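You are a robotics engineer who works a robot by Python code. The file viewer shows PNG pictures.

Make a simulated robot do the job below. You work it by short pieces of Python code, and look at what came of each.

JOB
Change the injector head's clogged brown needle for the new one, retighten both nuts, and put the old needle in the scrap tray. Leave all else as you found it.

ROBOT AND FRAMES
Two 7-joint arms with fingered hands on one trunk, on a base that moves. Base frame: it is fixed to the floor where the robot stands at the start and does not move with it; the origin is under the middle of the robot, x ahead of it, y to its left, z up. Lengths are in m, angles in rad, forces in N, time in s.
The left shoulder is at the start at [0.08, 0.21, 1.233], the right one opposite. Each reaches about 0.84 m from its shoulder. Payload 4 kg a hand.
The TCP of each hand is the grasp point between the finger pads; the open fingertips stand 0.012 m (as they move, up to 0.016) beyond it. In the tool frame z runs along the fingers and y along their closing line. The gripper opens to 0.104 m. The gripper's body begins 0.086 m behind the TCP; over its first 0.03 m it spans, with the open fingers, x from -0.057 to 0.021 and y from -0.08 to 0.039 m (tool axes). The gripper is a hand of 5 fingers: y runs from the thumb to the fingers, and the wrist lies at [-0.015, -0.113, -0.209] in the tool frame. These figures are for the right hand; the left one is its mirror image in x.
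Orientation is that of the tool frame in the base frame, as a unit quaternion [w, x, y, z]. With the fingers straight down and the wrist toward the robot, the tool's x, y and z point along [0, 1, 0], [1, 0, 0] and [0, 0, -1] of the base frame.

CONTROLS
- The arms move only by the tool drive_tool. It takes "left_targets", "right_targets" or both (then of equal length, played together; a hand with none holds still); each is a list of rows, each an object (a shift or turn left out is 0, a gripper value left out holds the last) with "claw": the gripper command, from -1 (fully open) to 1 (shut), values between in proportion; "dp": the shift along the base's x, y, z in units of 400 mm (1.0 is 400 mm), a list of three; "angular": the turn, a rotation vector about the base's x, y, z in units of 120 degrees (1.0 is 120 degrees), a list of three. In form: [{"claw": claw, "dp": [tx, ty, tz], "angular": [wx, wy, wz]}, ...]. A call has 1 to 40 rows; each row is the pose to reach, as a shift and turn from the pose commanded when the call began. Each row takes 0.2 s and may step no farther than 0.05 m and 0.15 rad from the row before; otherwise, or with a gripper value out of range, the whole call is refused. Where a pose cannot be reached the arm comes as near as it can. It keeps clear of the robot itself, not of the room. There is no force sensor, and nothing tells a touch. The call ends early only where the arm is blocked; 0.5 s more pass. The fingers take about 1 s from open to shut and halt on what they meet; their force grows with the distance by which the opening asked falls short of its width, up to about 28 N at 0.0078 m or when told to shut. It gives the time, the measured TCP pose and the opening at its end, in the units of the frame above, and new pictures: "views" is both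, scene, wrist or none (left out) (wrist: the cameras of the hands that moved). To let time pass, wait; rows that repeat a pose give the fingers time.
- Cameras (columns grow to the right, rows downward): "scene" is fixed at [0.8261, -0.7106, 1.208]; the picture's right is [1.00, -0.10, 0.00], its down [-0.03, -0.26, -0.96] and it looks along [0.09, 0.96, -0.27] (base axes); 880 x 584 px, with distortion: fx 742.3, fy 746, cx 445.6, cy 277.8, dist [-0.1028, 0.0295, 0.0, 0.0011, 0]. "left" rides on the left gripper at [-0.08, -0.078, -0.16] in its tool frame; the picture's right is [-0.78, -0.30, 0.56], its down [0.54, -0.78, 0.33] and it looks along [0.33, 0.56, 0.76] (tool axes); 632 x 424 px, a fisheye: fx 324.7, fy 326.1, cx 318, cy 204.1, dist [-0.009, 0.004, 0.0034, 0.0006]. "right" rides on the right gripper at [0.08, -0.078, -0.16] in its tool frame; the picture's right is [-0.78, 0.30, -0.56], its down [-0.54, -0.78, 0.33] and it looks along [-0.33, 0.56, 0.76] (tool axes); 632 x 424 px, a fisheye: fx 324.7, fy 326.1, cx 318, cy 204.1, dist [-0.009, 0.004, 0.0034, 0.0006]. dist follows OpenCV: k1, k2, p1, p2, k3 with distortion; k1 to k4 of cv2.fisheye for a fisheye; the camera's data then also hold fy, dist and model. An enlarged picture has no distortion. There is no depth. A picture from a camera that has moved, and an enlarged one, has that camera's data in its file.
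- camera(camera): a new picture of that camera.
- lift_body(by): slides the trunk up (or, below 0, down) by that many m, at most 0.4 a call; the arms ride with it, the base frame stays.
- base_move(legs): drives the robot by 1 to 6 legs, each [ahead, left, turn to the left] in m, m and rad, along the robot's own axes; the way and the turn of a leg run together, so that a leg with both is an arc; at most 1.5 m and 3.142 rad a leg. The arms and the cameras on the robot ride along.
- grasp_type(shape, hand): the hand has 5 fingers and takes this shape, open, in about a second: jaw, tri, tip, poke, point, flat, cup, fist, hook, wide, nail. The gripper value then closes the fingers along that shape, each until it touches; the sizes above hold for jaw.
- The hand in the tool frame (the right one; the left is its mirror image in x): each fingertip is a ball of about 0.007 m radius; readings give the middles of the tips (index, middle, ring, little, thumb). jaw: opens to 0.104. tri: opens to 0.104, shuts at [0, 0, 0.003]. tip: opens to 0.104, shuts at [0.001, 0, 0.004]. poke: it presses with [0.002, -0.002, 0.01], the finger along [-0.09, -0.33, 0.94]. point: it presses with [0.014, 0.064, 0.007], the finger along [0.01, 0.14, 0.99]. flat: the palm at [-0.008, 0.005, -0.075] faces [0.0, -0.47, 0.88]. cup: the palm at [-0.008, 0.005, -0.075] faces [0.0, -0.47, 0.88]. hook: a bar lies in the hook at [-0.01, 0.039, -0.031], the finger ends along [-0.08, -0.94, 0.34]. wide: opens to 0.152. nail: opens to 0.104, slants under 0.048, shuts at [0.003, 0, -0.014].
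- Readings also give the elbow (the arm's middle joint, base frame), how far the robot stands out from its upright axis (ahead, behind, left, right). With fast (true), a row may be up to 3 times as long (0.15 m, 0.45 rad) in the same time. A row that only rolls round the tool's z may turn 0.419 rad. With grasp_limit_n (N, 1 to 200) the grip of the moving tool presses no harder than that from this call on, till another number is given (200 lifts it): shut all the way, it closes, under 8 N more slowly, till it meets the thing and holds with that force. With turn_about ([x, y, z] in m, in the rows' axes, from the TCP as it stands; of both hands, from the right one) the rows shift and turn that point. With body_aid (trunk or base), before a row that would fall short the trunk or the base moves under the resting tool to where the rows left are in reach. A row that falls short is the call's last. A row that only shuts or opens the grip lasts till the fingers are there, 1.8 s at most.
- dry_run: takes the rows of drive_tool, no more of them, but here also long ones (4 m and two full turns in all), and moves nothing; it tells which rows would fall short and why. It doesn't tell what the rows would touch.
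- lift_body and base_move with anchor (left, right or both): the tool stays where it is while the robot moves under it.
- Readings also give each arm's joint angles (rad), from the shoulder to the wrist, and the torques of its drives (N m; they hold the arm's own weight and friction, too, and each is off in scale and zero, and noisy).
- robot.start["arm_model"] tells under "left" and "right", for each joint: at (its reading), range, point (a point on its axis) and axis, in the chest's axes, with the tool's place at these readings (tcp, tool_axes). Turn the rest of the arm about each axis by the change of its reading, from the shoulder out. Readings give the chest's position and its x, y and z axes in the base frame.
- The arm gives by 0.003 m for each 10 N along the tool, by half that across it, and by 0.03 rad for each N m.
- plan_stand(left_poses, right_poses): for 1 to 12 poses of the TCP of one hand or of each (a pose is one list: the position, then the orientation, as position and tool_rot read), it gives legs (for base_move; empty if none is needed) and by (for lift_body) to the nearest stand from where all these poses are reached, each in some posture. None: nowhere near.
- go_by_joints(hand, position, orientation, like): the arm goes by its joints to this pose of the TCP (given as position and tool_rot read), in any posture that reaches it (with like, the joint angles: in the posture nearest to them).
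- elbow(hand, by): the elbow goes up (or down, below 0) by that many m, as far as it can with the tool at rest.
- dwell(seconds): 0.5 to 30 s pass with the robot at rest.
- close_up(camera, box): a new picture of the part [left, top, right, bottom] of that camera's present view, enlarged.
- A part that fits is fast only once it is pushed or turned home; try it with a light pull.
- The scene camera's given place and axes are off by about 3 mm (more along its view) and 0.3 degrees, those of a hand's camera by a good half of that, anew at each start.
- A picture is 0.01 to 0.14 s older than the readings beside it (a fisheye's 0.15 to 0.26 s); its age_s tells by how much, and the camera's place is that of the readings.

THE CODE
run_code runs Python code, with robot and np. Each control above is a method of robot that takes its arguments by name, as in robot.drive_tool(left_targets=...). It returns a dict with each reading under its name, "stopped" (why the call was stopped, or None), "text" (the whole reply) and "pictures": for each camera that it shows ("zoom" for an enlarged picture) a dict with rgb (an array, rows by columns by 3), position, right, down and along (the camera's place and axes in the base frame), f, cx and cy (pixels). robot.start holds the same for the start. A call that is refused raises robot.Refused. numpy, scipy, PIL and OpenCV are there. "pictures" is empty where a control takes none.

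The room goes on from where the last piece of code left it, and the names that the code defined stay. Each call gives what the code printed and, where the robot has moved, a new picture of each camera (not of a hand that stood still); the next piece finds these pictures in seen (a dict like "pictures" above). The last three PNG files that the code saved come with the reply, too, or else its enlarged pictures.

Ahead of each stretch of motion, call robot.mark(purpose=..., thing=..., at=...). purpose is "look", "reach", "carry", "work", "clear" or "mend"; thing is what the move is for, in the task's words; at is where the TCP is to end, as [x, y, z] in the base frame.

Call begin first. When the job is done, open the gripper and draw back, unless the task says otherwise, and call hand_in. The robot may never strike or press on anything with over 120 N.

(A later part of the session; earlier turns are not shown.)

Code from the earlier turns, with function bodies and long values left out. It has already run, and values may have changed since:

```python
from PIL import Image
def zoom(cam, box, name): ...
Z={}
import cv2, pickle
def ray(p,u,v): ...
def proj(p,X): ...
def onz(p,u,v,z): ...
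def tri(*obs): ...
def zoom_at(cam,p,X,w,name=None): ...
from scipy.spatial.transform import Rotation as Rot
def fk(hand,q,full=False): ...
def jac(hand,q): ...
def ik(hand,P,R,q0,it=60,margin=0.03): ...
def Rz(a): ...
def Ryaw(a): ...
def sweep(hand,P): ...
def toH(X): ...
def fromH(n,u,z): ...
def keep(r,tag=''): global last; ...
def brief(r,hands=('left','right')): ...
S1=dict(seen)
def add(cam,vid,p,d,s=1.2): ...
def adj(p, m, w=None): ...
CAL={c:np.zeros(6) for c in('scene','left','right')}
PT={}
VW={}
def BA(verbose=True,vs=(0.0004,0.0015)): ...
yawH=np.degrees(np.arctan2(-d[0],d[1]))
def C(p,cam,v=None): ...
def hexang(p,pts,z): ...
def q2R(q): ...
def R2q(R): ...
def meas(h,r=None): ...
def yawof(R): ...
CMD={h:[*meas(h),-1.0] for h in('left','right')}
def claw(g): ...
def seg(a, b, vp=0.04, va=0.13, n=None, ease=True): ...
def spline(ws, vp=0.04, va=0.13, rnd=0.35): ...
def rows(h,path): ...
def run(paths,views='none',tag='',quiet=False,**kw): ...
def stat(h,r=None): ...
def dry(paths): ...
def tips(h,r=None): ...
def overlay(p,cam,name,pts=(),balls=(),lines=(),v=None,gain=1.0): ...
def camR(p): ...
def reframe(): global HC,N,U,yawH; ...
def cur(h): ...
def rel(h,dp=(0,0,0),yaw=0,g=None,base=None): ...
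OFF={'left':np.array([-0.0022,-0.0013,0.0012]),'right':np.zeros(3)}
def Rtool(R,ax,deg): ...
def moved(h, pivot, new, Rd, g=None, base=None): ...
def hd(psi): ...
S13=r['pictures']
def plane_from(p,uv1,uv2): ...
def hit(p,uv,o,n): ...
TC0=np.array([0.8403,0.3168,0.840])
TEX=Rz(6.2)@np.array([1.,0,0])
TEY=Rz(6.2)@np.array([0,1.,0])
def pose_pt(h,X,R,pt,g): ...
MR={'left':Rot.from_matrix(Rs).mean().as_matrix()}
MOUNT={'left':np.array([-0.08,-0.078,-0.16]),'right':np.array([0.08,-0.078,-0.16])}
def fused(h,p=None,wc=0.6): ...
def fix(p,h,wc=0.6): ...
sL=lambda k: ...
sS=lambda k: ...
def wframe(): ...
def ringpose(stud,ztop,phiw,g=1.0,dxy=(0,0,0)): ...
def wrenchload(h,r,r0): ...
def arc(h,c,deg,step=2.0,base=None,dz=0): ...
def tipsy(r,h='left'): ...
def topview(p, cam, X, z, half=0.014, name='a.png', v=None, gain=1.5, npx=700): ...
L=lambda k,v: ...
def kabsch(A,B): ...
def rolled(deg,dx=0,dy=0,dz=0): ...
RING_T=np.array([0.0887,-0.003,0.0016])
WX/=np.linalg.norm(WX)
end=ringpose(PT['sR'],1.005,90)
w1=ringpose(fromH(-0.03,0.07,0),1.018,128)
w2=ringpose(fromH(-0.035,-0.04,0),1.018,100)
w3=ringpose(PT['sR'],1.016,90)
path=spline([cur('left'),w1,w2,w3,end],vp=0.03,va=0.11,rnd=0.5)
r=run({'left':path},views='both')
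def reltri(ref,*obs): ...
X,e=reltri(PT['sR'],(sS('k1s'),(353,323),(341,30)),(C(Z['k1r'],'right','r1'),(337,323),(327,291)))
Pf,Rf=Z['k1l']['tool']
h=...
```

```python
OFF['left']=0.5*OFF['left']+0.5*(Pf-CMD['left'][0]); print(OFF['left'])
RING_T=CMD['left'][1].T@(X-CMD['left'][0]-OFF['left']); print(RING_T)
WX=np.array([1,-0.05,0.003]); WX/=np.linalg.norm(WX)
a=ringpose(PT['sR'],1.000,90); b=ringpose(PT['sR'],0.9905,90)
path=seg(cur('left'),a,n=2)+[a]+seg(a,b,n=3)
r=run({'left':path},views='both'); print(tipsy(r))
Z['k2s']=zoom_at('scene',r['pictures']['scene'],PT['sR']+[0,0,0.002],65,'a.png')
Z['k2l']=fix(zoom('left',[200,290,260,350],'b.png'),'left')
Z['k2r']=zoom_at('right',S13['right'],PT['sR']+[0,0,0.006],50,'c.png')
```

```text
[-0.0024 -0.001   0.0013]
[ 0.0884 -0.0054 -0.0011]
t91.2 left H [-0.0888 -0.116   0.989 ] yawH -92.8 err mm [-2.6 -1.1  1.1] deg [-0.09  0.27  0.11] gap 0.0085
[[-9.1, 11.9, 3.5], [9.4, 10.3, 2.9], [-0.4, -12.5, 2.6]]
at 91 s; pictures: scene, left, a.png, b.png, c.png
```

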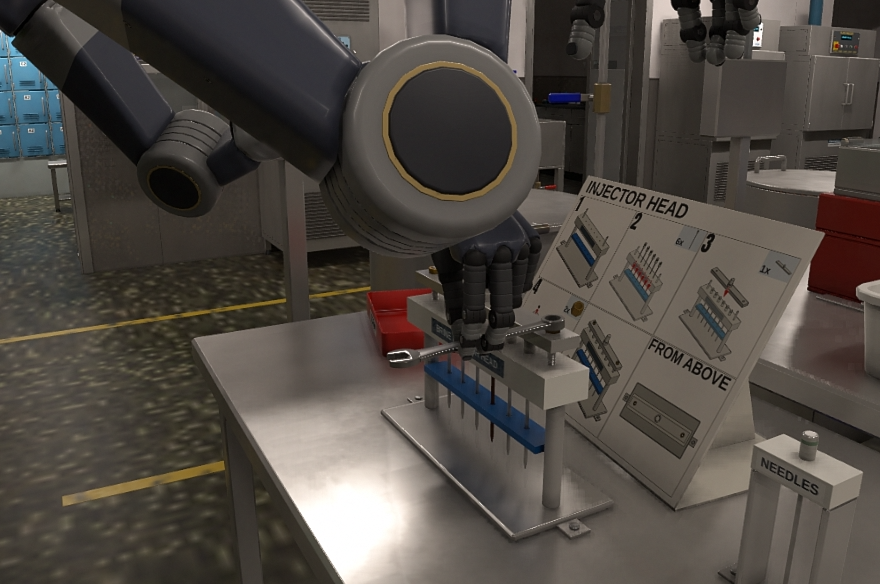

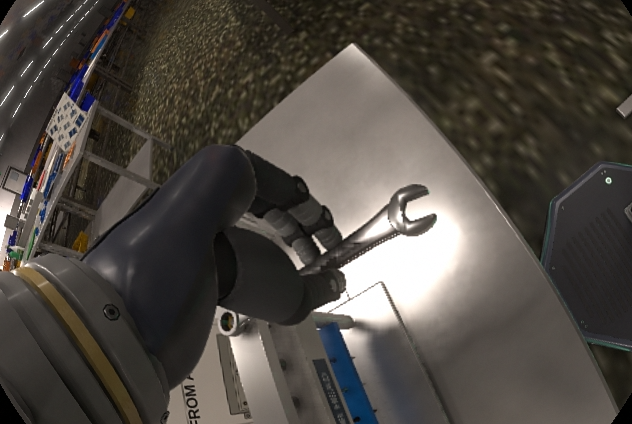

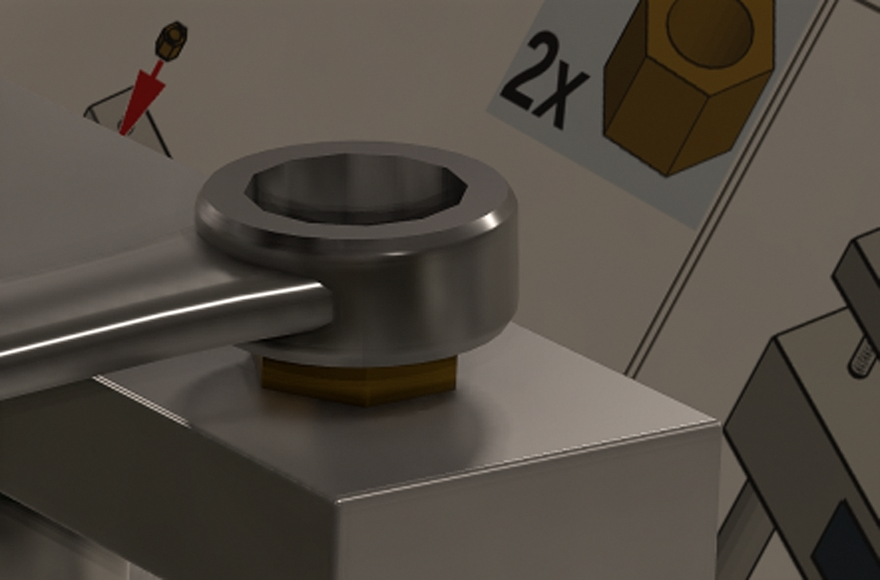

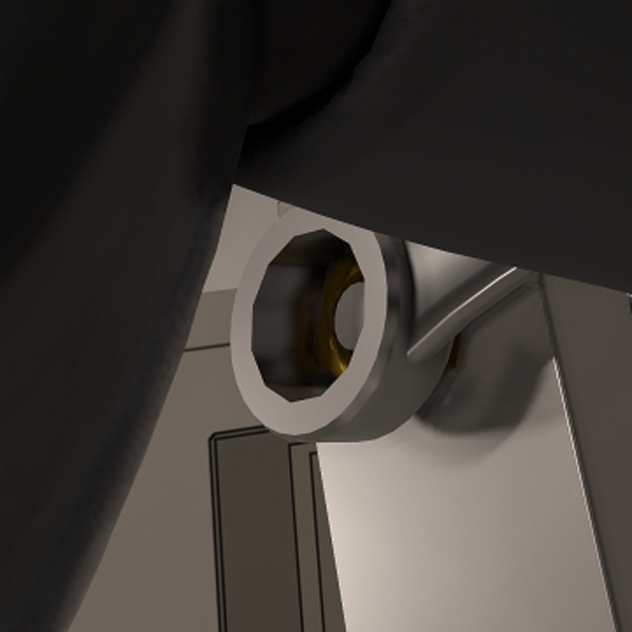

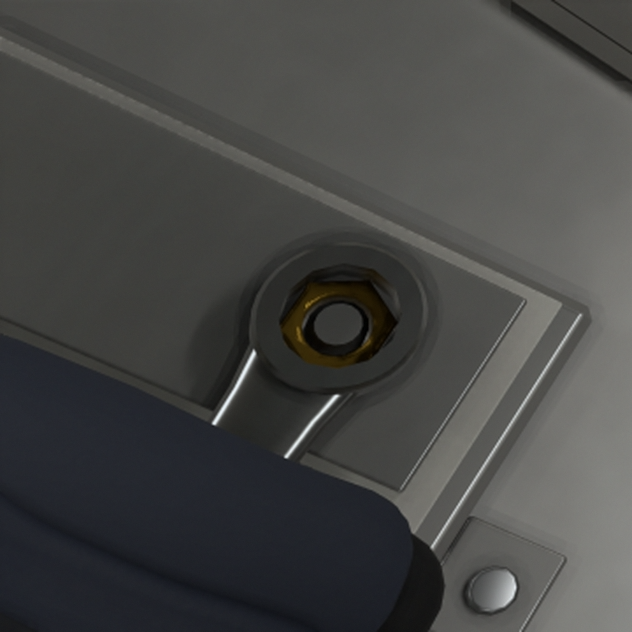

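```python
def roller(h='left'):
    P0,R0c,_=CMD[h]; gpt=P0+OFF[h]+R0c@np.array([0,0,0.0033]); xh=R0c[:,0]*[1,1,0]; xh/=np.linalg.norm(xh); yh=np.cross([0,0,-1.],xh)
    def f(deg,dx=0,dy=0,dz=0):
        Rd=Rot.from_rotvec(np.radians(deg)*np.cross(xh,[0,0,1.])).as_matrix()
        return moved(h,gpt,gpt+dx*xh+dy*yh+[0,0,dz],Rd,base=(P0,R0c,1.0))
    return f
f=roller()
robot.mark(purpose='work',thing='right nut',at=[float(x) for x in CMD['left'][0]])
path=[f(-2,0.0005,0,0.001),f(-4,0.0008,0,0.001),f(-5,0.0008,0,0.001),f(-5,0.0003,0,0.001)]
r=run({'left':path},views='both'); print(tipsy(r))
Z['k3s']=zoom_at('scene',r['pictures']['scene'],PT['sR']+[0,0,0.002],65,'a.png')
Z['k3r']=zoom_at('right',S13['right'],PT['sR']+[0,0,0.006],50,'c.png')
```

```text
t92.4 left H [-0.0885 -0.1161  0.99  ] yawH -92.7 err mm [-2.8 -1.3  1.2] deg [-0.06 -0.19  0.13] gap 0.0087
[[-9.1, 11.9, 3.5], [9.4, 10.3, 2.9], [-0.4, -12.5, 2.6]]
at 92 s; pictures: scene, left, a.png, c.png
```

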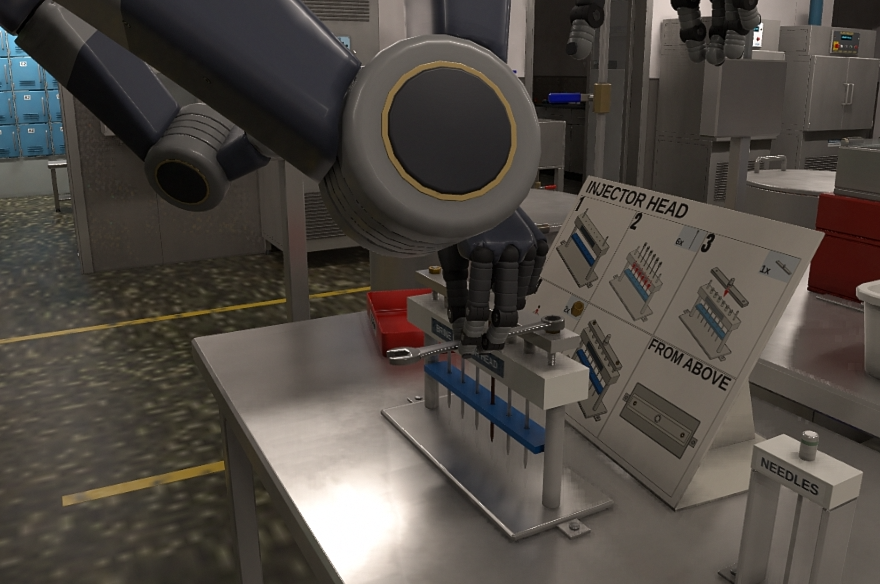

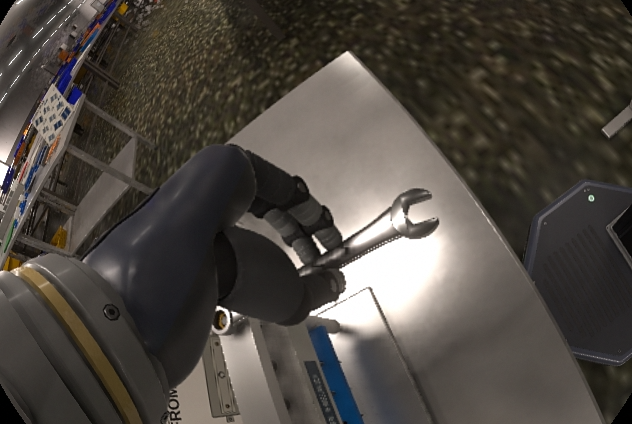

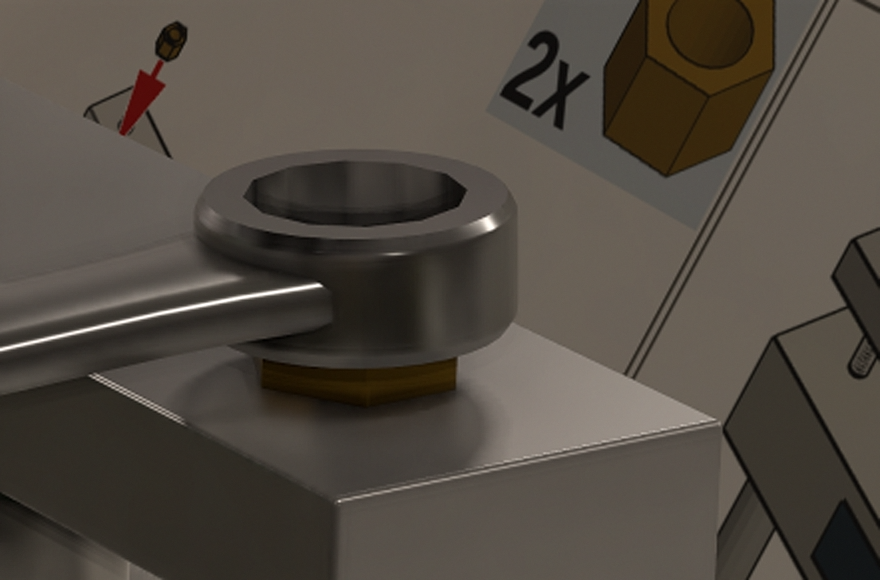

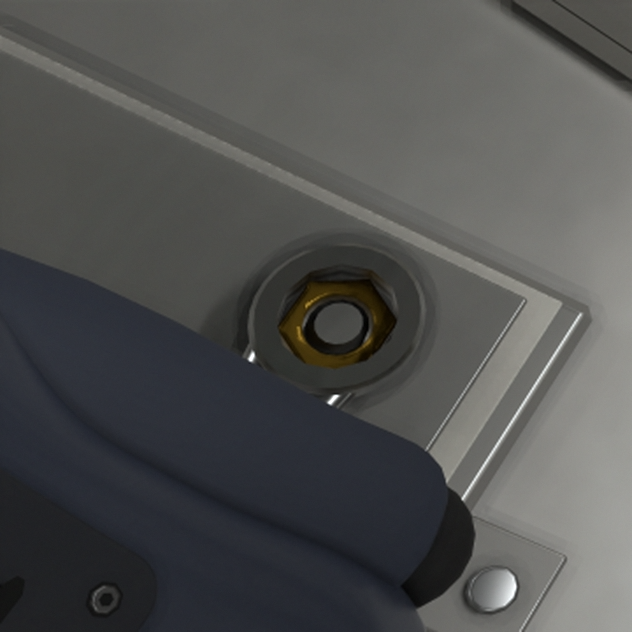

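```python
def gray(p): return cv2.cvtColor(p['rgb'],cv2.COLOR_RGB2GRAY).astype('float32')
def match(a,b,c,hw=22,sr=30):
    x,y=c; T=gray(a)[y-hw:y+hw+1,x-hw:x+hw+1]; I=gray(b)[y-hw-sr:y+hw+sr+1,x-hw-sr:x+hw+sr+1]
    M=cv2.matchTemplate(I,T,cv2.TM_CCOEFF_NORMED); j,i=np.unravel_index(M.argmax(),M.shape)
    def sub(m,k): return k+(0.5*(m[k-1]-m[k+1])/(m[k-1]-2*m[k]+m[k+1]) if 0<k<len(m)-1 else 0)
    return np.round([sub(M[j],i)-sr,sub(M[:,i],j)-sr,M.max()],2)
def cu(cam,box): return robot.close_up(camera=cam,box=box)['pictures']['zoom']
FB=[275,195,385,305]
ref=cu('left',FB); Image.fromarray(ref['rgb']).save('b.png')
rb=last; angR=0; TR=[]; ims=[]
for i in range(6):
    r=run({'left':arc('left',PT['sR'],3,step=3)},quiet=True); angR+=3
    z=cu('left',FB); zr=zoom_at('right',S13['right'],PT['sR']+[0,0,0.003],40); TR.append((angR,z,zr,r))
    F=wrenchload('left',r,rb); P,R=meas('left')
    print(angR,'F',np.round(F,1),'lag',np.round(R.T@(P-CMD['left'][0]-OFF['left'])*1000,1),r['left_joint torques'])
    ims.append(topview(zr,'right',PT['sR'],0.9875,name=None,v='r1',npx=330,gain=2.5,half=0.012))
    if abs(F[1])>8: break
Image.fromarray(np.vstack([np.hstack(ims[:3]),np.hstack(ims[3:6])])).save('a.png')
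Z['k4s']=zoom_at('scene',S1['scene'],PT['sR']+[0,0,0.002],65,'c.png')
```

```text
3 F [ 0.5 -0.2  0.9] lag [1.  0.  1.2] [0.27, 11.15, 2.75, 4.18, 0.51, 0.94, -0.1]
6 F [1.2 0.4 0.9] lag [-0.3 -2.   0.8] [0.05, 11.33, 2.94, 4.43, 0.22, 1.06, -0.09]
9 F [0.7 0.4 1.3] lag [0.3 0.6 0.7] [0.04, 10.9, 2.7, 4.42, 0.37, 1.0, -0.07]
12 F [0.7 1.  0.8] lag [-0.5 -0.2 -0.2] [-0.63, 11.63, 2.88, 4.26, 0.34, 1.01, -0.04]
15 F [1.3 0.7 0.3] lag [0.5 0.6 1.5] [-0.37, 12.14, 3.02, 4.26, 0.16, 1.01, -0.14]
18 F [0.6 0.7 1.3] lag [-0.5 -1.   1.5] [-0.14, 10.92, 2.52, 4.66, 0.25, 1.01, -0.06]
at 97 s; pictures: scene, left, b.png, a.png, c.png
```

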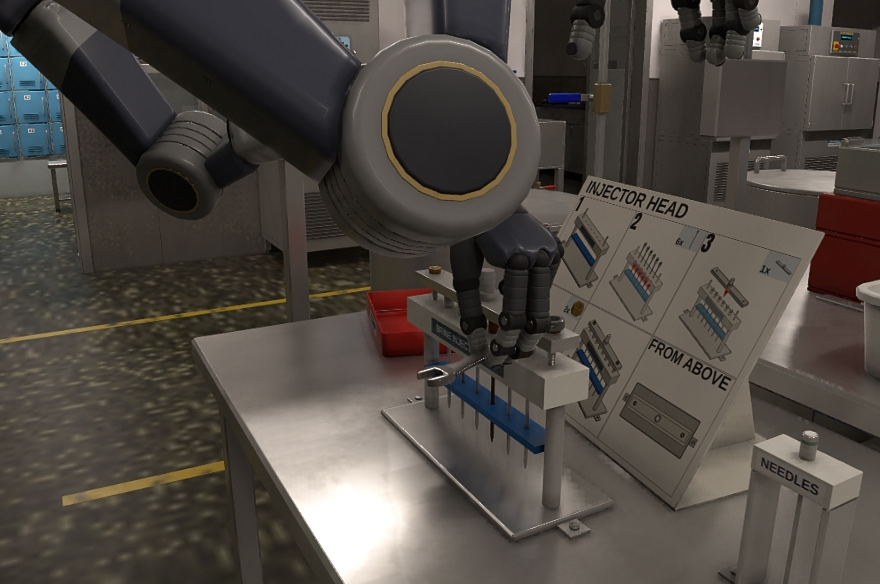

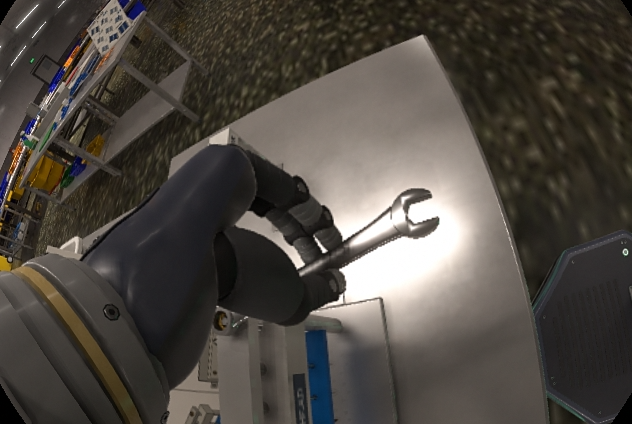

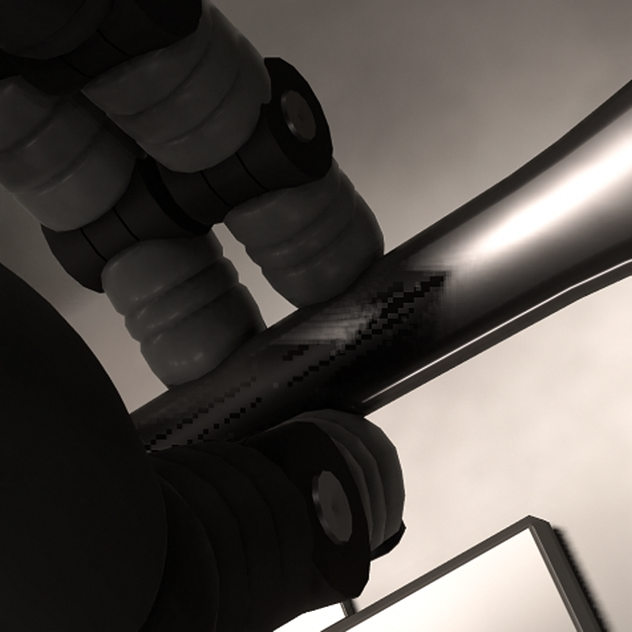

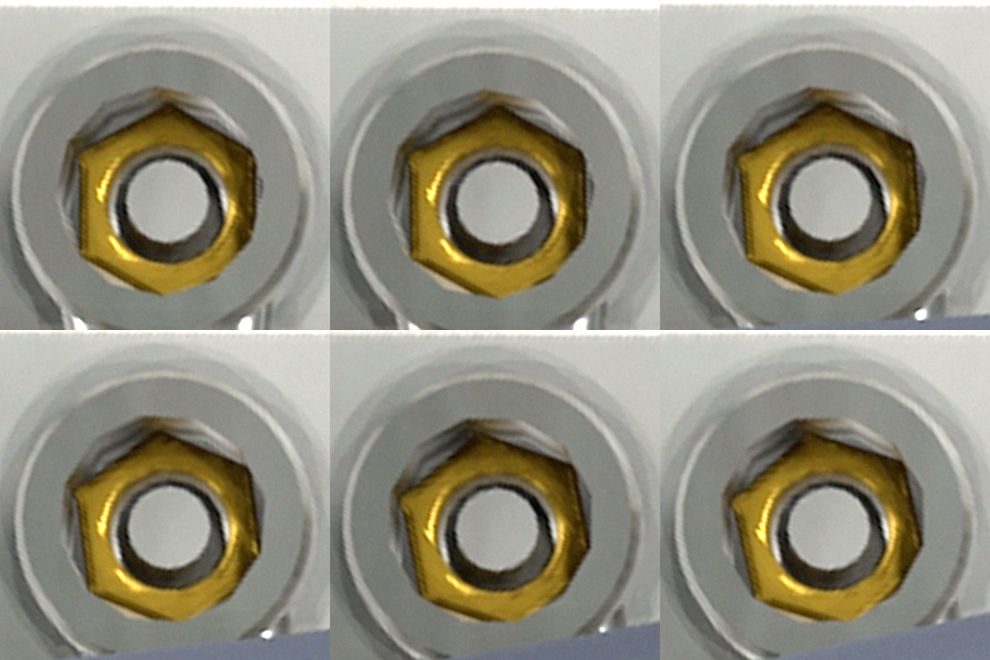

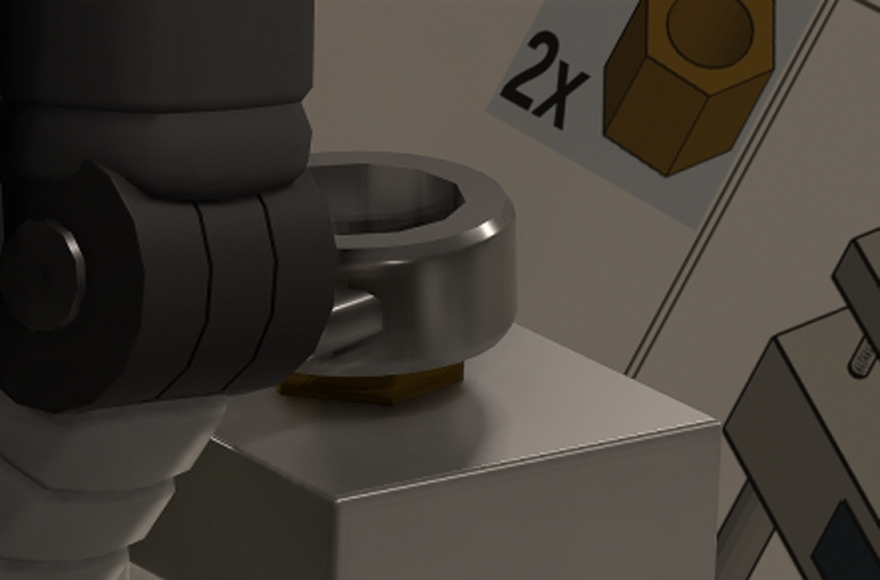

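```python
def give(z,ref=None,ref0=None):
    return match(ref,z,(332,507),hw=45),match(ref,z,(297,116),hw=38),match(ref,z,(182,335),hw=45)
for a,z,_,_ in TR: print(a,*give(z,ref))
path=arc('left',PT['sR'],38,step=6.5)
r=robot.dry_run(left_targets=rows('left',path)); print(r['text'])
r=run({'left':path},views='both'); angR+=38
z=cu('left',FB); print(angR,*give(z,ref)); print(r['left_elbow'],r['left_joint angles'])
Z['k5l']=fix(zoom('left',[195,290,255,350],'b.png'),'left')
topview(Z['k5l'],'left',PT['sR'],0.9875,name='a.png',npx=500,gain=2);
```

```text
3 [-0.58  0.81  0.98] [-0.1   0.38  1.  ] [-0.43  0.47  0.99]
6 [-1.2   2.11  0.99] [0.19 0.58 1.  ] [-0.6  -0.29  0.99]
9 [-0.72  1.61  0.97] [0.02 0.15 0.99] [-1.05  0.27  0.99]
12 [-0.24  1.88  0.96] [0.07 0.09 0.99] [ 6.43 -5.48  0.98]
15 [-0.02  1.32  0.94] [ 0.15 -0.12  0.99] [ 6.42 -5.5   0.97]
18 [0.33 0.75 0.93] [ 0.24 -0.33  0.99] [ 6.67 -4.76  0.97]
every row is in reach
left fingertips at the last pose, as now bent (base frame): [[0.98, -0.189, 0.987], [0.983, -0.172, 0.986], [0.975, -0.147, 1.052], [0.976, -0.134, 1.056], [0.959, -0.174, 0.987]]
t98.7 left H [-0.0485 -0.1884  0.9896] yawH -36.9 err mm [-2.6 -0.9  0.8] deg [-0.18 -0.18 -0.  ] gap 0.0084
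56 [ 1.41 -0.21  0.89] [0.87 0.98 0.95] [12.57 -8.31  0.76]
[0.644, 0.0683, 1.1155] [-0.293, 0.773, -0.791, 1.215, 0.332, -1.159, 0.466]
at 99 s; pictures: scene, left, b.png, a.png
```

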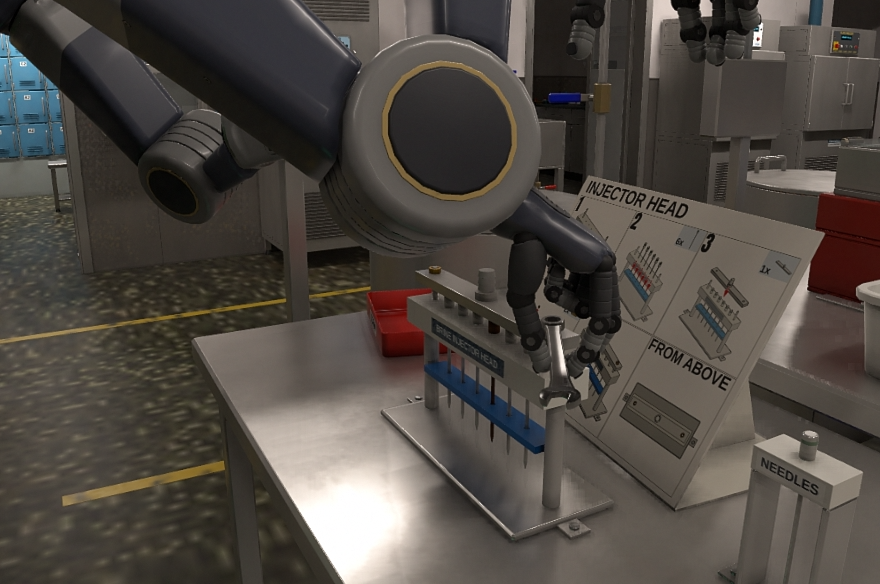

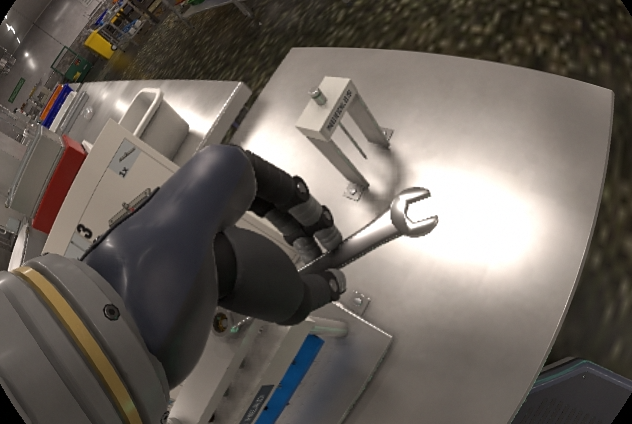

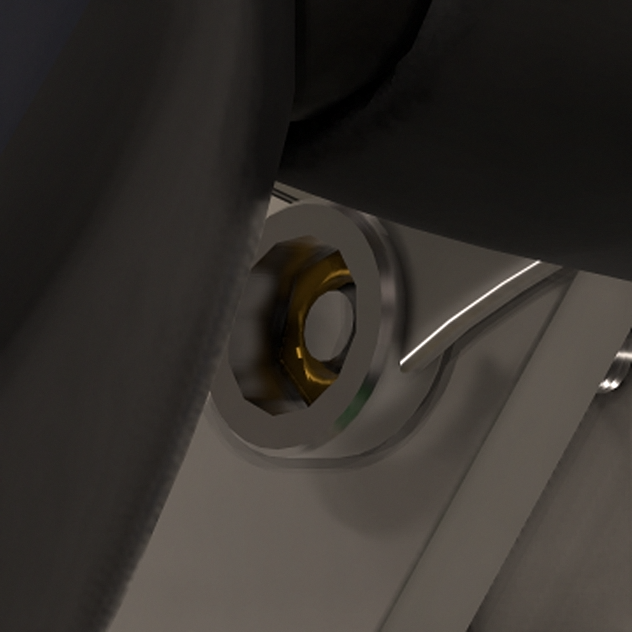

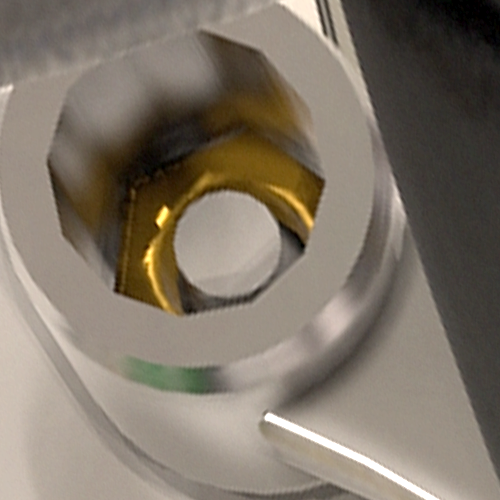

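```python
Z['k5s']=zoom('scene',[490,300,640,410]); overlay(Z['k5s'],'scene','a.png',gain=1.6) if False else None
```

```text
Traceback (most recent call last):
  File "code78", line 1, in <module>
    Z['k5s']=zoom('scene',[490,300,640,410]); overlay(Z['k5s'],'scene','a.png',gain=1.6) if False else None
             ~~~~^^^^^^^^^^^^^^^^^^^^^^^^^^^
TypeError: zoom() missing 1 required positional argument: 'name'
at 99 s; pictures: none, as the robot has not moved
```

```python
Z['k5s']=cu('scene',[490,300,640,410]); overlay(Z['k5s'],'scene','a.png',gain=1.6)
overlay(z,'left','b.png',gain=2.0); print(tipsy(last))
```

```text
[[-9.0, 10.4, 3.3], [8.3, 9.2, 3.0], [-0.4, -12.5, 2.6]]
at 99 s; pictures: a.png, b.png
```

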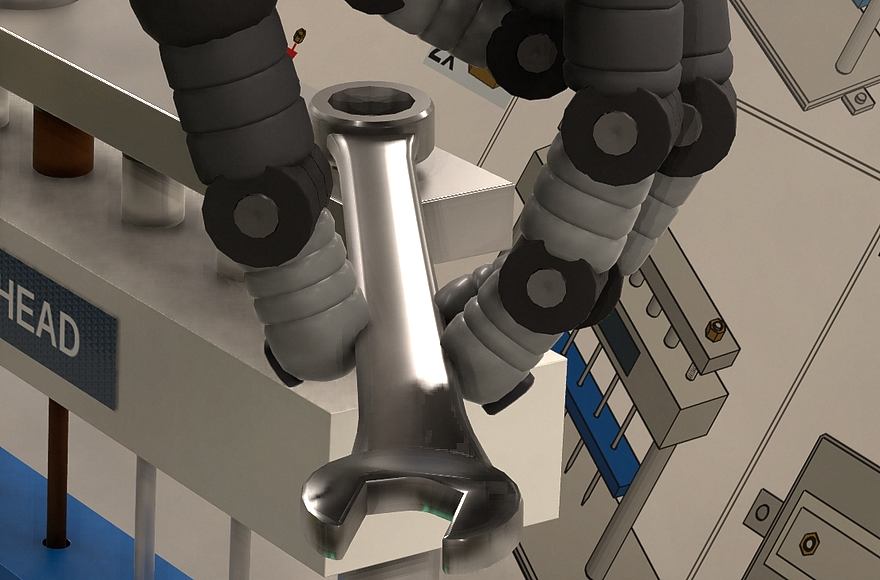

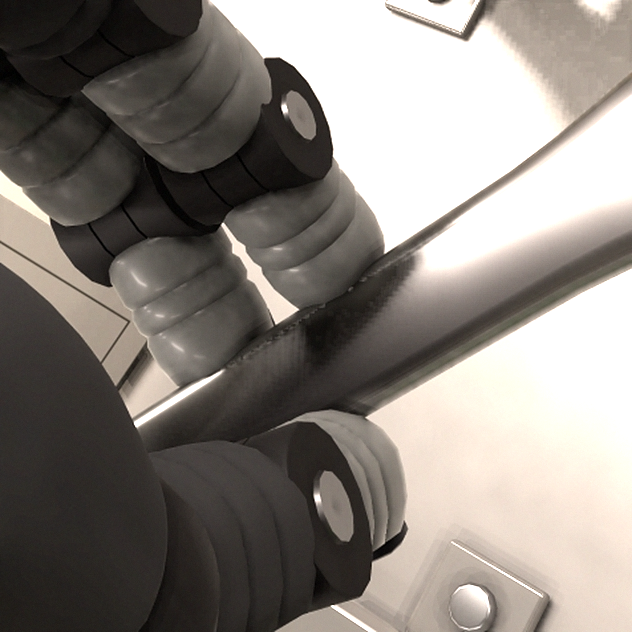

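```python
robot.mark(purpose='clear',thing='right nut',at=[float(x) for x in CMD['left'][0]+[0,0,0.005]])
p1=arc('left',PT['sR'],-3,step=3)
sv=list(CMD['left']); CMD['left']=list(p1[-1]); f=roller(); CMD['left']=sv
path=p1+[f(5,0,0,0.002),f(9,0,0,0.004),f(13,0.0005,0,0.005),f(14,-0.0005,0,0.005),f(14,0,0,0.005)]
r=run({'left':path},views='both'); print(tipsy(r))
Z['k6s']=cu('scene',[490,290,640,400]); overlay(Z['k6s'],'scene','a.png',gain=1.6)
Z['k6l']=fix(zoom('left',[195,290,255,350],'b.png'),'left')
```

```text
t100.3 left H [-0.0526 -0.1854  0.9952] yawH -39.7 err mm [-2.8  0.1  1.4] deg [-0.   -0.1   0.16] gap 0.0081
[[-9.1, 10.8, 3.9], [7.6, 9.3, 4.2], [-0.4, -12.5, 2.6]]
at 100 s; pictures: scene, left, a.png, b.png
```

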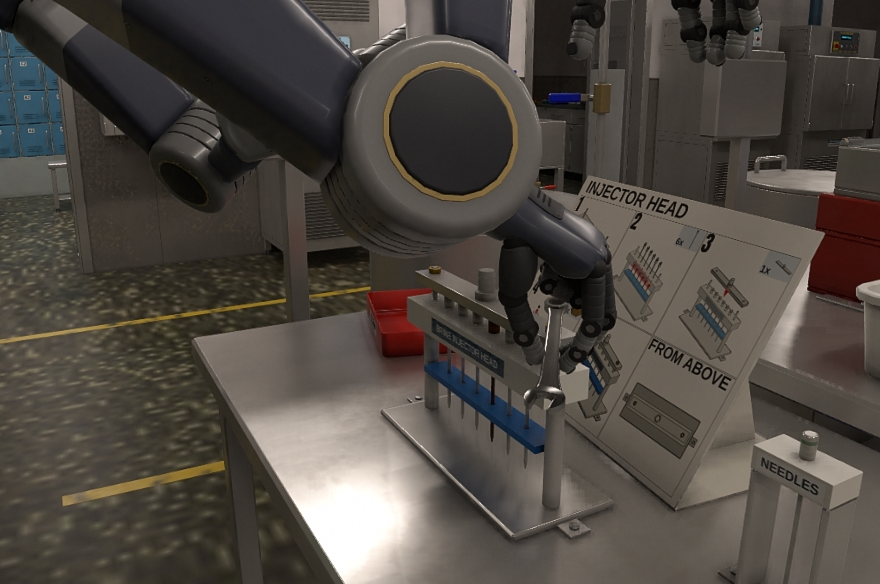

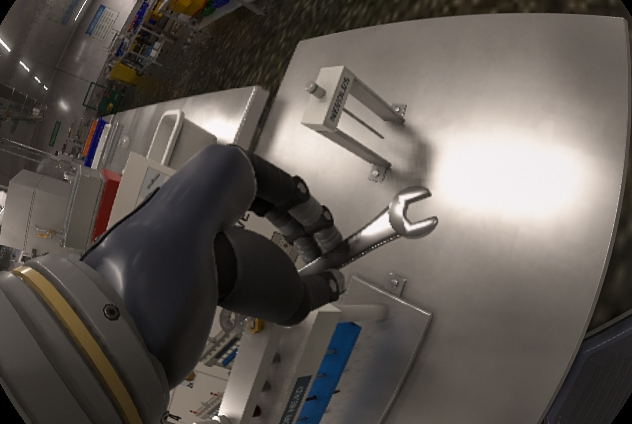

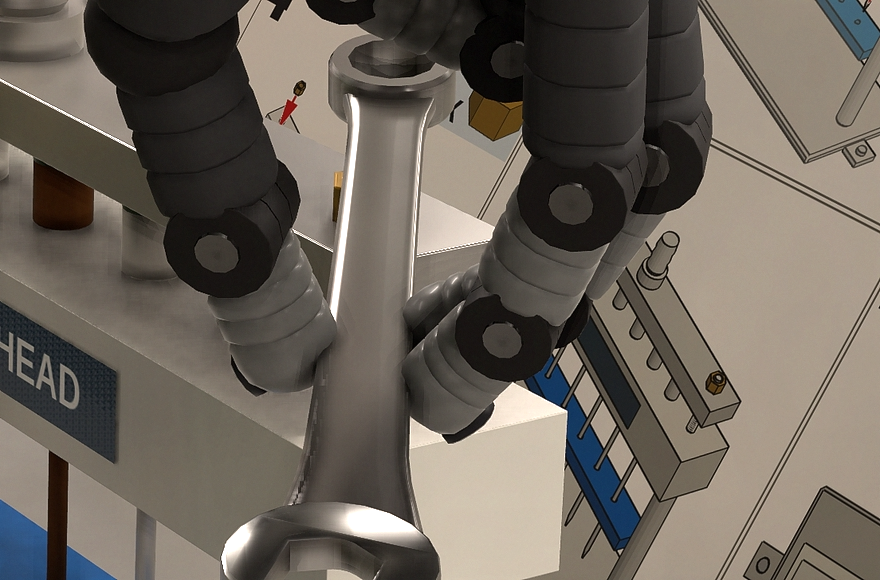

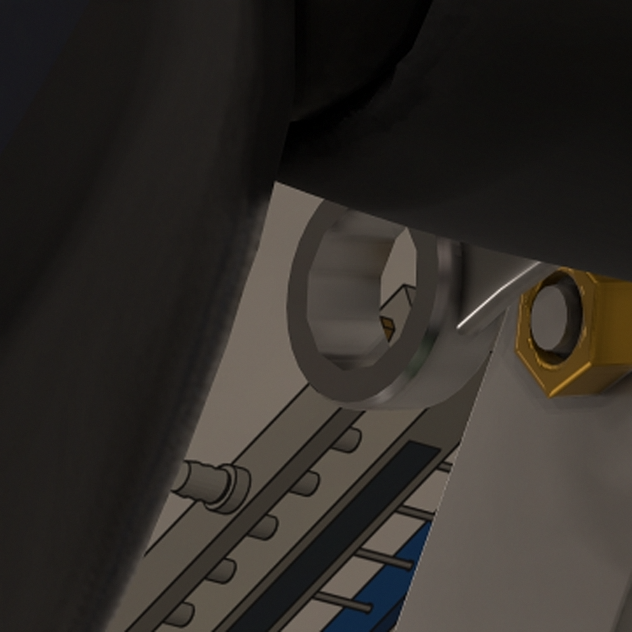

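```python
def inhand(p,uv,x):
    Pf,Rf=p['tool']; o,d=ray(C(p,'left'),*uv); o=Rf.T@(o-Pf); d=Rf.T@d
    return o+d*(x-o[0])/d[0]
print(inhand(Z['k6l'],(360,286),0.0885),inhand(Z['k1l'],(322,311),0.0885))
RING_T=inhand(Z['k6l'],(360,286),0.0885)
WX=RING_T+[0,0,0.0045]-np.array([0,-0.001,0.0033]); WX/=np.linalg.norm(WX); print(WX)
def wpose(Xring,az,pitch,g=1.0):
    RWd=Rtool(Ryaw(az-90),'y',pitch)
    if np.sign(RWd[2,0])!=np.sign(pitch) and pitch!=0: RWd=Rtool(Ryaw(az-90),'y',-pitch)
    R=RWd@wframe().T
    return (np.array(Xring)-R@RING_T-OFF['left'],R,g)
PARK=TC0+0.017*TEX+0.024*TEY; PARK[2]=0.8535
pk=wpose(PARK+[0,0,0.008],12,17.0)
w1=wpose(fromH(-0.05,-0.10,1.012),yawH+30,5)
w2=wpose(fromH(-0.06,0.15,0.96),yawH+5,8)
w3=wpose(PARK+[-0.01,-0.01,0.035],12,15)
pathL=spline([cur('left'),w1,w2,w3,pk],vp=0.04,va=0.11,rnd=0.5)
for p in pathL: print(toH(p[0]+OFF['left']+p[1]@RING_T),toH(p[0]))
OFF['right']=np.array([-0.0015,-0.0005,0.0008])
TIPC=np.array([0.001,0,0.004])
hv=(PT['sR']*[1,1,0]+[0,0,1.018]-OFF['right'],Ryaw(yawH-98),claw(0.024))
w1=(fromH(0.0,-0.16,1.13),Ryaw(yawH-55),claw(0.05))
pathR=[cur('right')]*6+spline([cur('right'),w1,(hv[0]+[0,0,0.03],hv[1],hv[2]),hv],vp=0.04,va=0.14,rnd=0.4)
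print(len(pathL),len(pathR))
n=max(len(pathL),len(pathR)); pad=lambda p:p+[p[-1]]*(n-len(p))
r=robot.dry_run(left_targets=rows('left',pad(pathL)),right_targets=rows('right',pad(pathR))); print(r['text'])
```

```text
[ 0.0885 -0.0023 -0.0011] [ 0.0885 -0.0043 -0.001 ]
[ 0.9999 -0.0143  0.0011]
[-0.0018 -0.1167  1.0104] [-0.055  -0.1837  0.9944]
[-0.0114 -0.1125  1.0107] [-0.0695 -0.1755  0.9959]
[-0.0262 -0.107   1.0113] [-0.0909 -0.1633  0.9983]
[-0.0408 -0.1002  1.0112] [-0.1111 -0.1492  1.    ]
[-0.0488 -0.0821  1.0082] [-0.1229 -0.1252  0.9976]
[-0.0507 -0.0502  1.0017] [-0.1273 -0.0884  0.9907]
[-0.0516 -0.0161  0.9947] [-0.1302 -0.0495  0.983 ]
[-0.0527  0.018   0.9876] [-0.1331 -0.0105  0.9753]
[-0.054   0.0502  0.9809] [-0.1359  0.0265  0.9679]
[-0.0558  0.0841  0.9738] [-0.1388  0.0654  0.9602]
[-0.0578  0.1179  0.9667] [-0.1417  0.1044  0.9525]
[-0.0554  0.1491  0.9588] [-0.1397  0.1401  0.9437]
[-0.0446  0.1801  0.9481] [-0.129   0.1755  0.9316]
[-0.0293  0.2103  0.9362] [-0.1136  0.2095  0.9179]
[-0.0143  0.2404  0.9243] [-0.0981  0.2436  0.9042]
[-0.0003  0.2691  0.913 ] [-0.0835  0.2759  0.8912]
[0.0143 0.2993 0.901 ] [-0.0681  0.31    0.8775]
[0.0289 0.324  0.8846] [-0.0525  0.3375  0.859 ]
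[0.039  0.3349 0.8688] [-0.0417  0.3494  0.8413]
[0.0425 0.3364 0.8615] [-0.0379  0.3509  0.8332]
20 21
every row is in reach
left fingertips at the last pose, as now bent (base frame): [[0.767, 0.312, 0.829], [0.783, 0.316, 0.833], [0.776, 0.329, 0.904], [0.786, 0.333, 0.912], [0.77, 0.337, 0.831]]
right fingertips at the last pose, as now bent (base frame): [[1.008, -0.145, 1.015], [0.992, -0.15, 1.014], [0.976, -0.155, 1.018], [0.961, -0.156, 1.037], [0.973, -0.033, 1.016]]
at 100 s; pictures: scene
```

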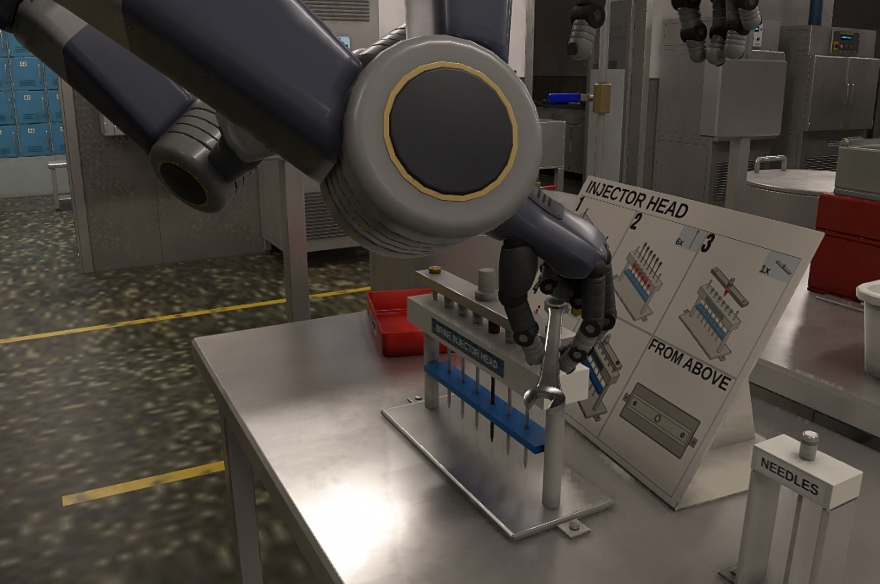

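```python
robot.mark(purpose='carry',thing='wrench to the tray rim (left hand); right hand reaches for the right nut',at=[float(x) for x in pk[0]])
r=keep(robot.grasp_type(shape='tip',hand='right')); print(r['right_fingertips'])
r=run({'left':pathL,'right':pathR},views='both')
print(tipsy(r),r['right_fingertips'],r['right_joint angles'],r['right_elbow'],r['left_joint angles'])
print([l for l in r['text'].split('\n') if 'allow' in l])
S30=r['pictures']
Z['p1s']=cu('scene',[280,290,420,385]); overlay(Z['p1s'],'scene','a.png',gain=1.5,lines=[[TC0+0.22*TEY,TC0,TC0+0.122*TEX]])
Z['n1r']=zoom_at('right',S30['right'],PT['sR']+[0,0,0.012],130,'b.png')
Z['n1s']=zoom_at('scene',S30['scene'],PT['sR']+[0,0,0.015],110,'c.png')
```

```text
[[0.0, 0.0588, 0.0019], [-0.0085, -0.0041, -0.0431], [-0.0248, -0.0067, -0.052], [-0.0362, -0.0093, -0.0545], [0.0001, -0.0591, 0.0021]]
t106.7 left H [-0.0408  0.3519  0.8341] yawH -101.4 err mm [-3.1 -0.2  0.9] deg [-0.21  0.38 -0.07] gap 0.0078
t106.7 right H [ 0.0002 -0.1152  1.0169] yawH -98.1 err mm [-1.3 -0.6 -0.3] deg [-0.36  0.07 -0.09] gap 0.0219
[[-9.5, 11.9, 4.1], [8.2, 10.7, 4.0], [-0.4, -12.5, 2.6]] [[0.0007, 0.0182, 0.0047], [-0.0091, -0.0041, -0.0476], [-0.0244, -0.0071, -0.0551], [-0.0364, -0.0079, -0.0629], [0.0005, -0.0204, 0.0029]] [0.054, 1.375, -1.672, 0.974, 1.14, -1.946, 2.602] [0.8875, -0.2795, 1.2804] [0.897, 0.721, -0.766, 0.698, 1.173, -1.503, -2.389]
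["left joints allow a turn about the tool's z of: [1.047, -2.094]", "right joints allow a turn about the tool's z of: [0.698, -2.269]"]
at 107 s; pictures: scene, right, left, a.png, b.png, c.png
```

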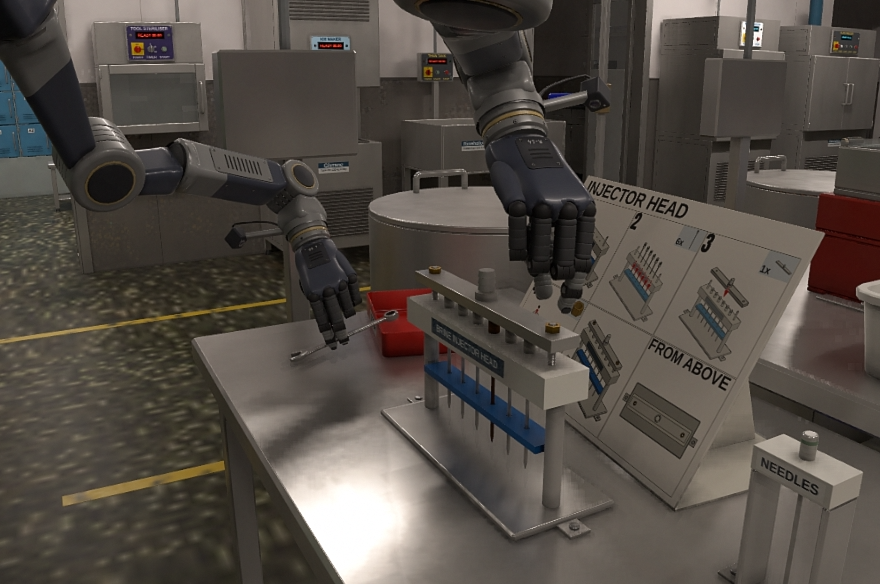

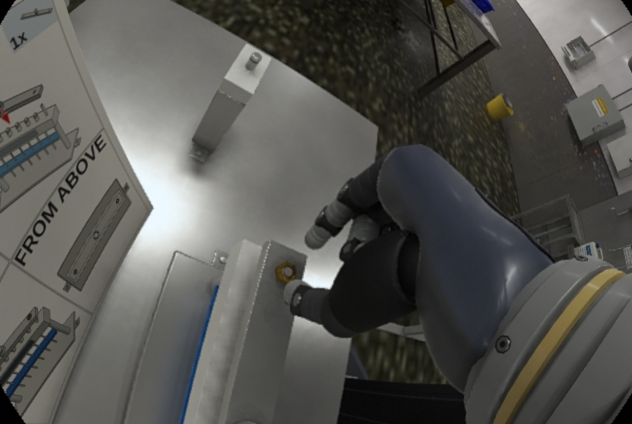

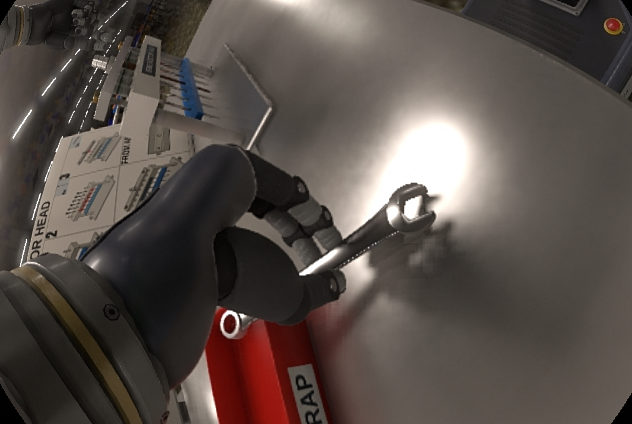

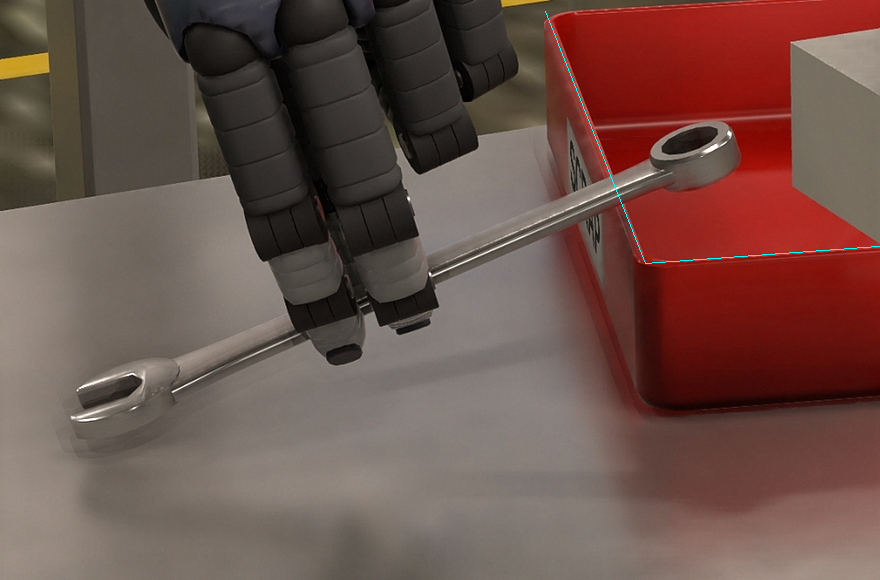

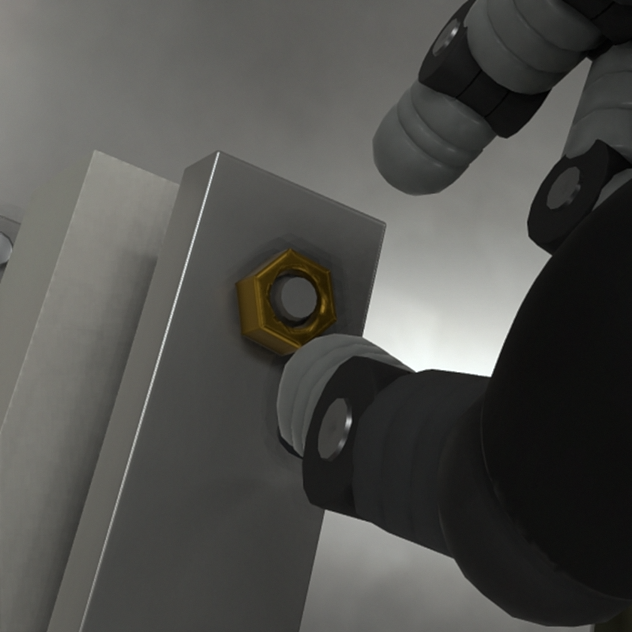

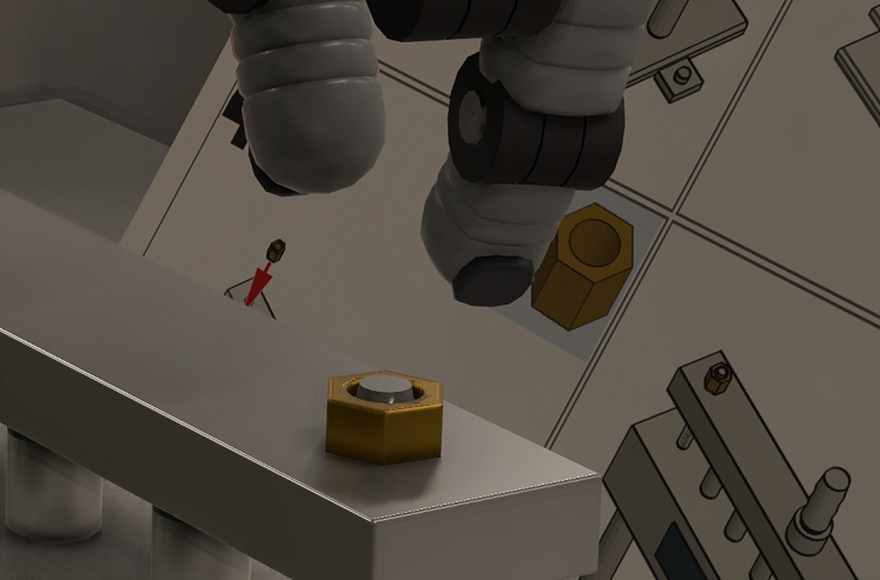

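```python
Z['n1r']=fix(Z['n1r'],'right',wc=0.3)
Z['n1r2']=fix(zoom_at('right',S30['right'],PT['new'],70,'a.png'),'right',wc=0.3)
add('right','r30',Z['n1r'],dict(sR=(298,297),barBR=(218,152),barFR=(385,223),blkBR=(94,151),i30=(415,153),id30=(447,37)),1.5)
add('scene','s',Z['n1s'],dict(i30=(483,236),id30=(471,117)),2.5)
def truetool(p,h,v):
    q=adj(p,VW[v]); R=camR(q)@MR[h].T; return q['position']-R@MOUNT[h],R
BA(False,vs=(0.0008,0.0015)); reframe()
Pf,Rf=truetool(Z['n1r'],'right','r30'); print('true-cmd',(Pf-CMD['right'][0])*1000,np.degrees(Rot.from_matrix(Rf@CMD['right'][1].T).as_rotvec()),CAL['right']*1000)
print('index seen in tool',Rf.T@(PT['i30']-Pf),'stud in tool',Rf.T@(PT['sR']-Pf))
print(hexang(C(Z['n1r'],'right','r30'),[(289,249),(328,270),(335,320),(265,328),(256,279)],0.9875)[2]-yawH)
for tgt in (218,240):
    p=[rel('right',yaw=a) for a in np.linspace(0,tgt,13)[1:]]
    r=robot.dry_run(right_targets=rows('right',p)); print(r['text'])
```

```text
true-cmd [-1.5459 -1.2279 -0.0993] [-0.2297  0.0106 -0.0656] [-0.2766  0.2895 -0.797   0.7304 -2.1244  1.6517]
index seen in tool [0.0014 0.0175 0.0064] stud in tool [ 0.0003 -0.0007  0.0292]
-4.667660256886116
right hand would fall short: row 10, 11, 12 (row 10: joint 3, 7 at its end (1 is at the shoulder); short by 0.002 m and 2.199 rad; another posture of the arm reaches the last pose; with body_aid the robot looks for a place from which the rows are in reach)
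right fingertips at the last pose, as now bent (base frame): [[0.974, -0.08, 1.014], [0.997, -0.086, 1.065], [1.009, -0.075, 1.073], [1.016, -0.067, 1.08], [1.004, -0.103, 1.015]]
right hand would fall short: row 10, 11, 12 (row 10: joint 3, 7 at its end (1 is at the shoulder); short by 0.001 m and 1.885 rad; another posture of the arm reaches the last pose; with body_aid the robot looks for a place from which the rows are in reach)
right fingertips at the last pose, as now bent (base frame): [[0.971, -0.086, 1.014], [0.994, -0.083, 1.065], [1.001, -0.068, 1.073], [1.005, -0.058, 1.08], [1.007, -0.096, 1.015]]
at 107 s; pictures: scene, a.png
```

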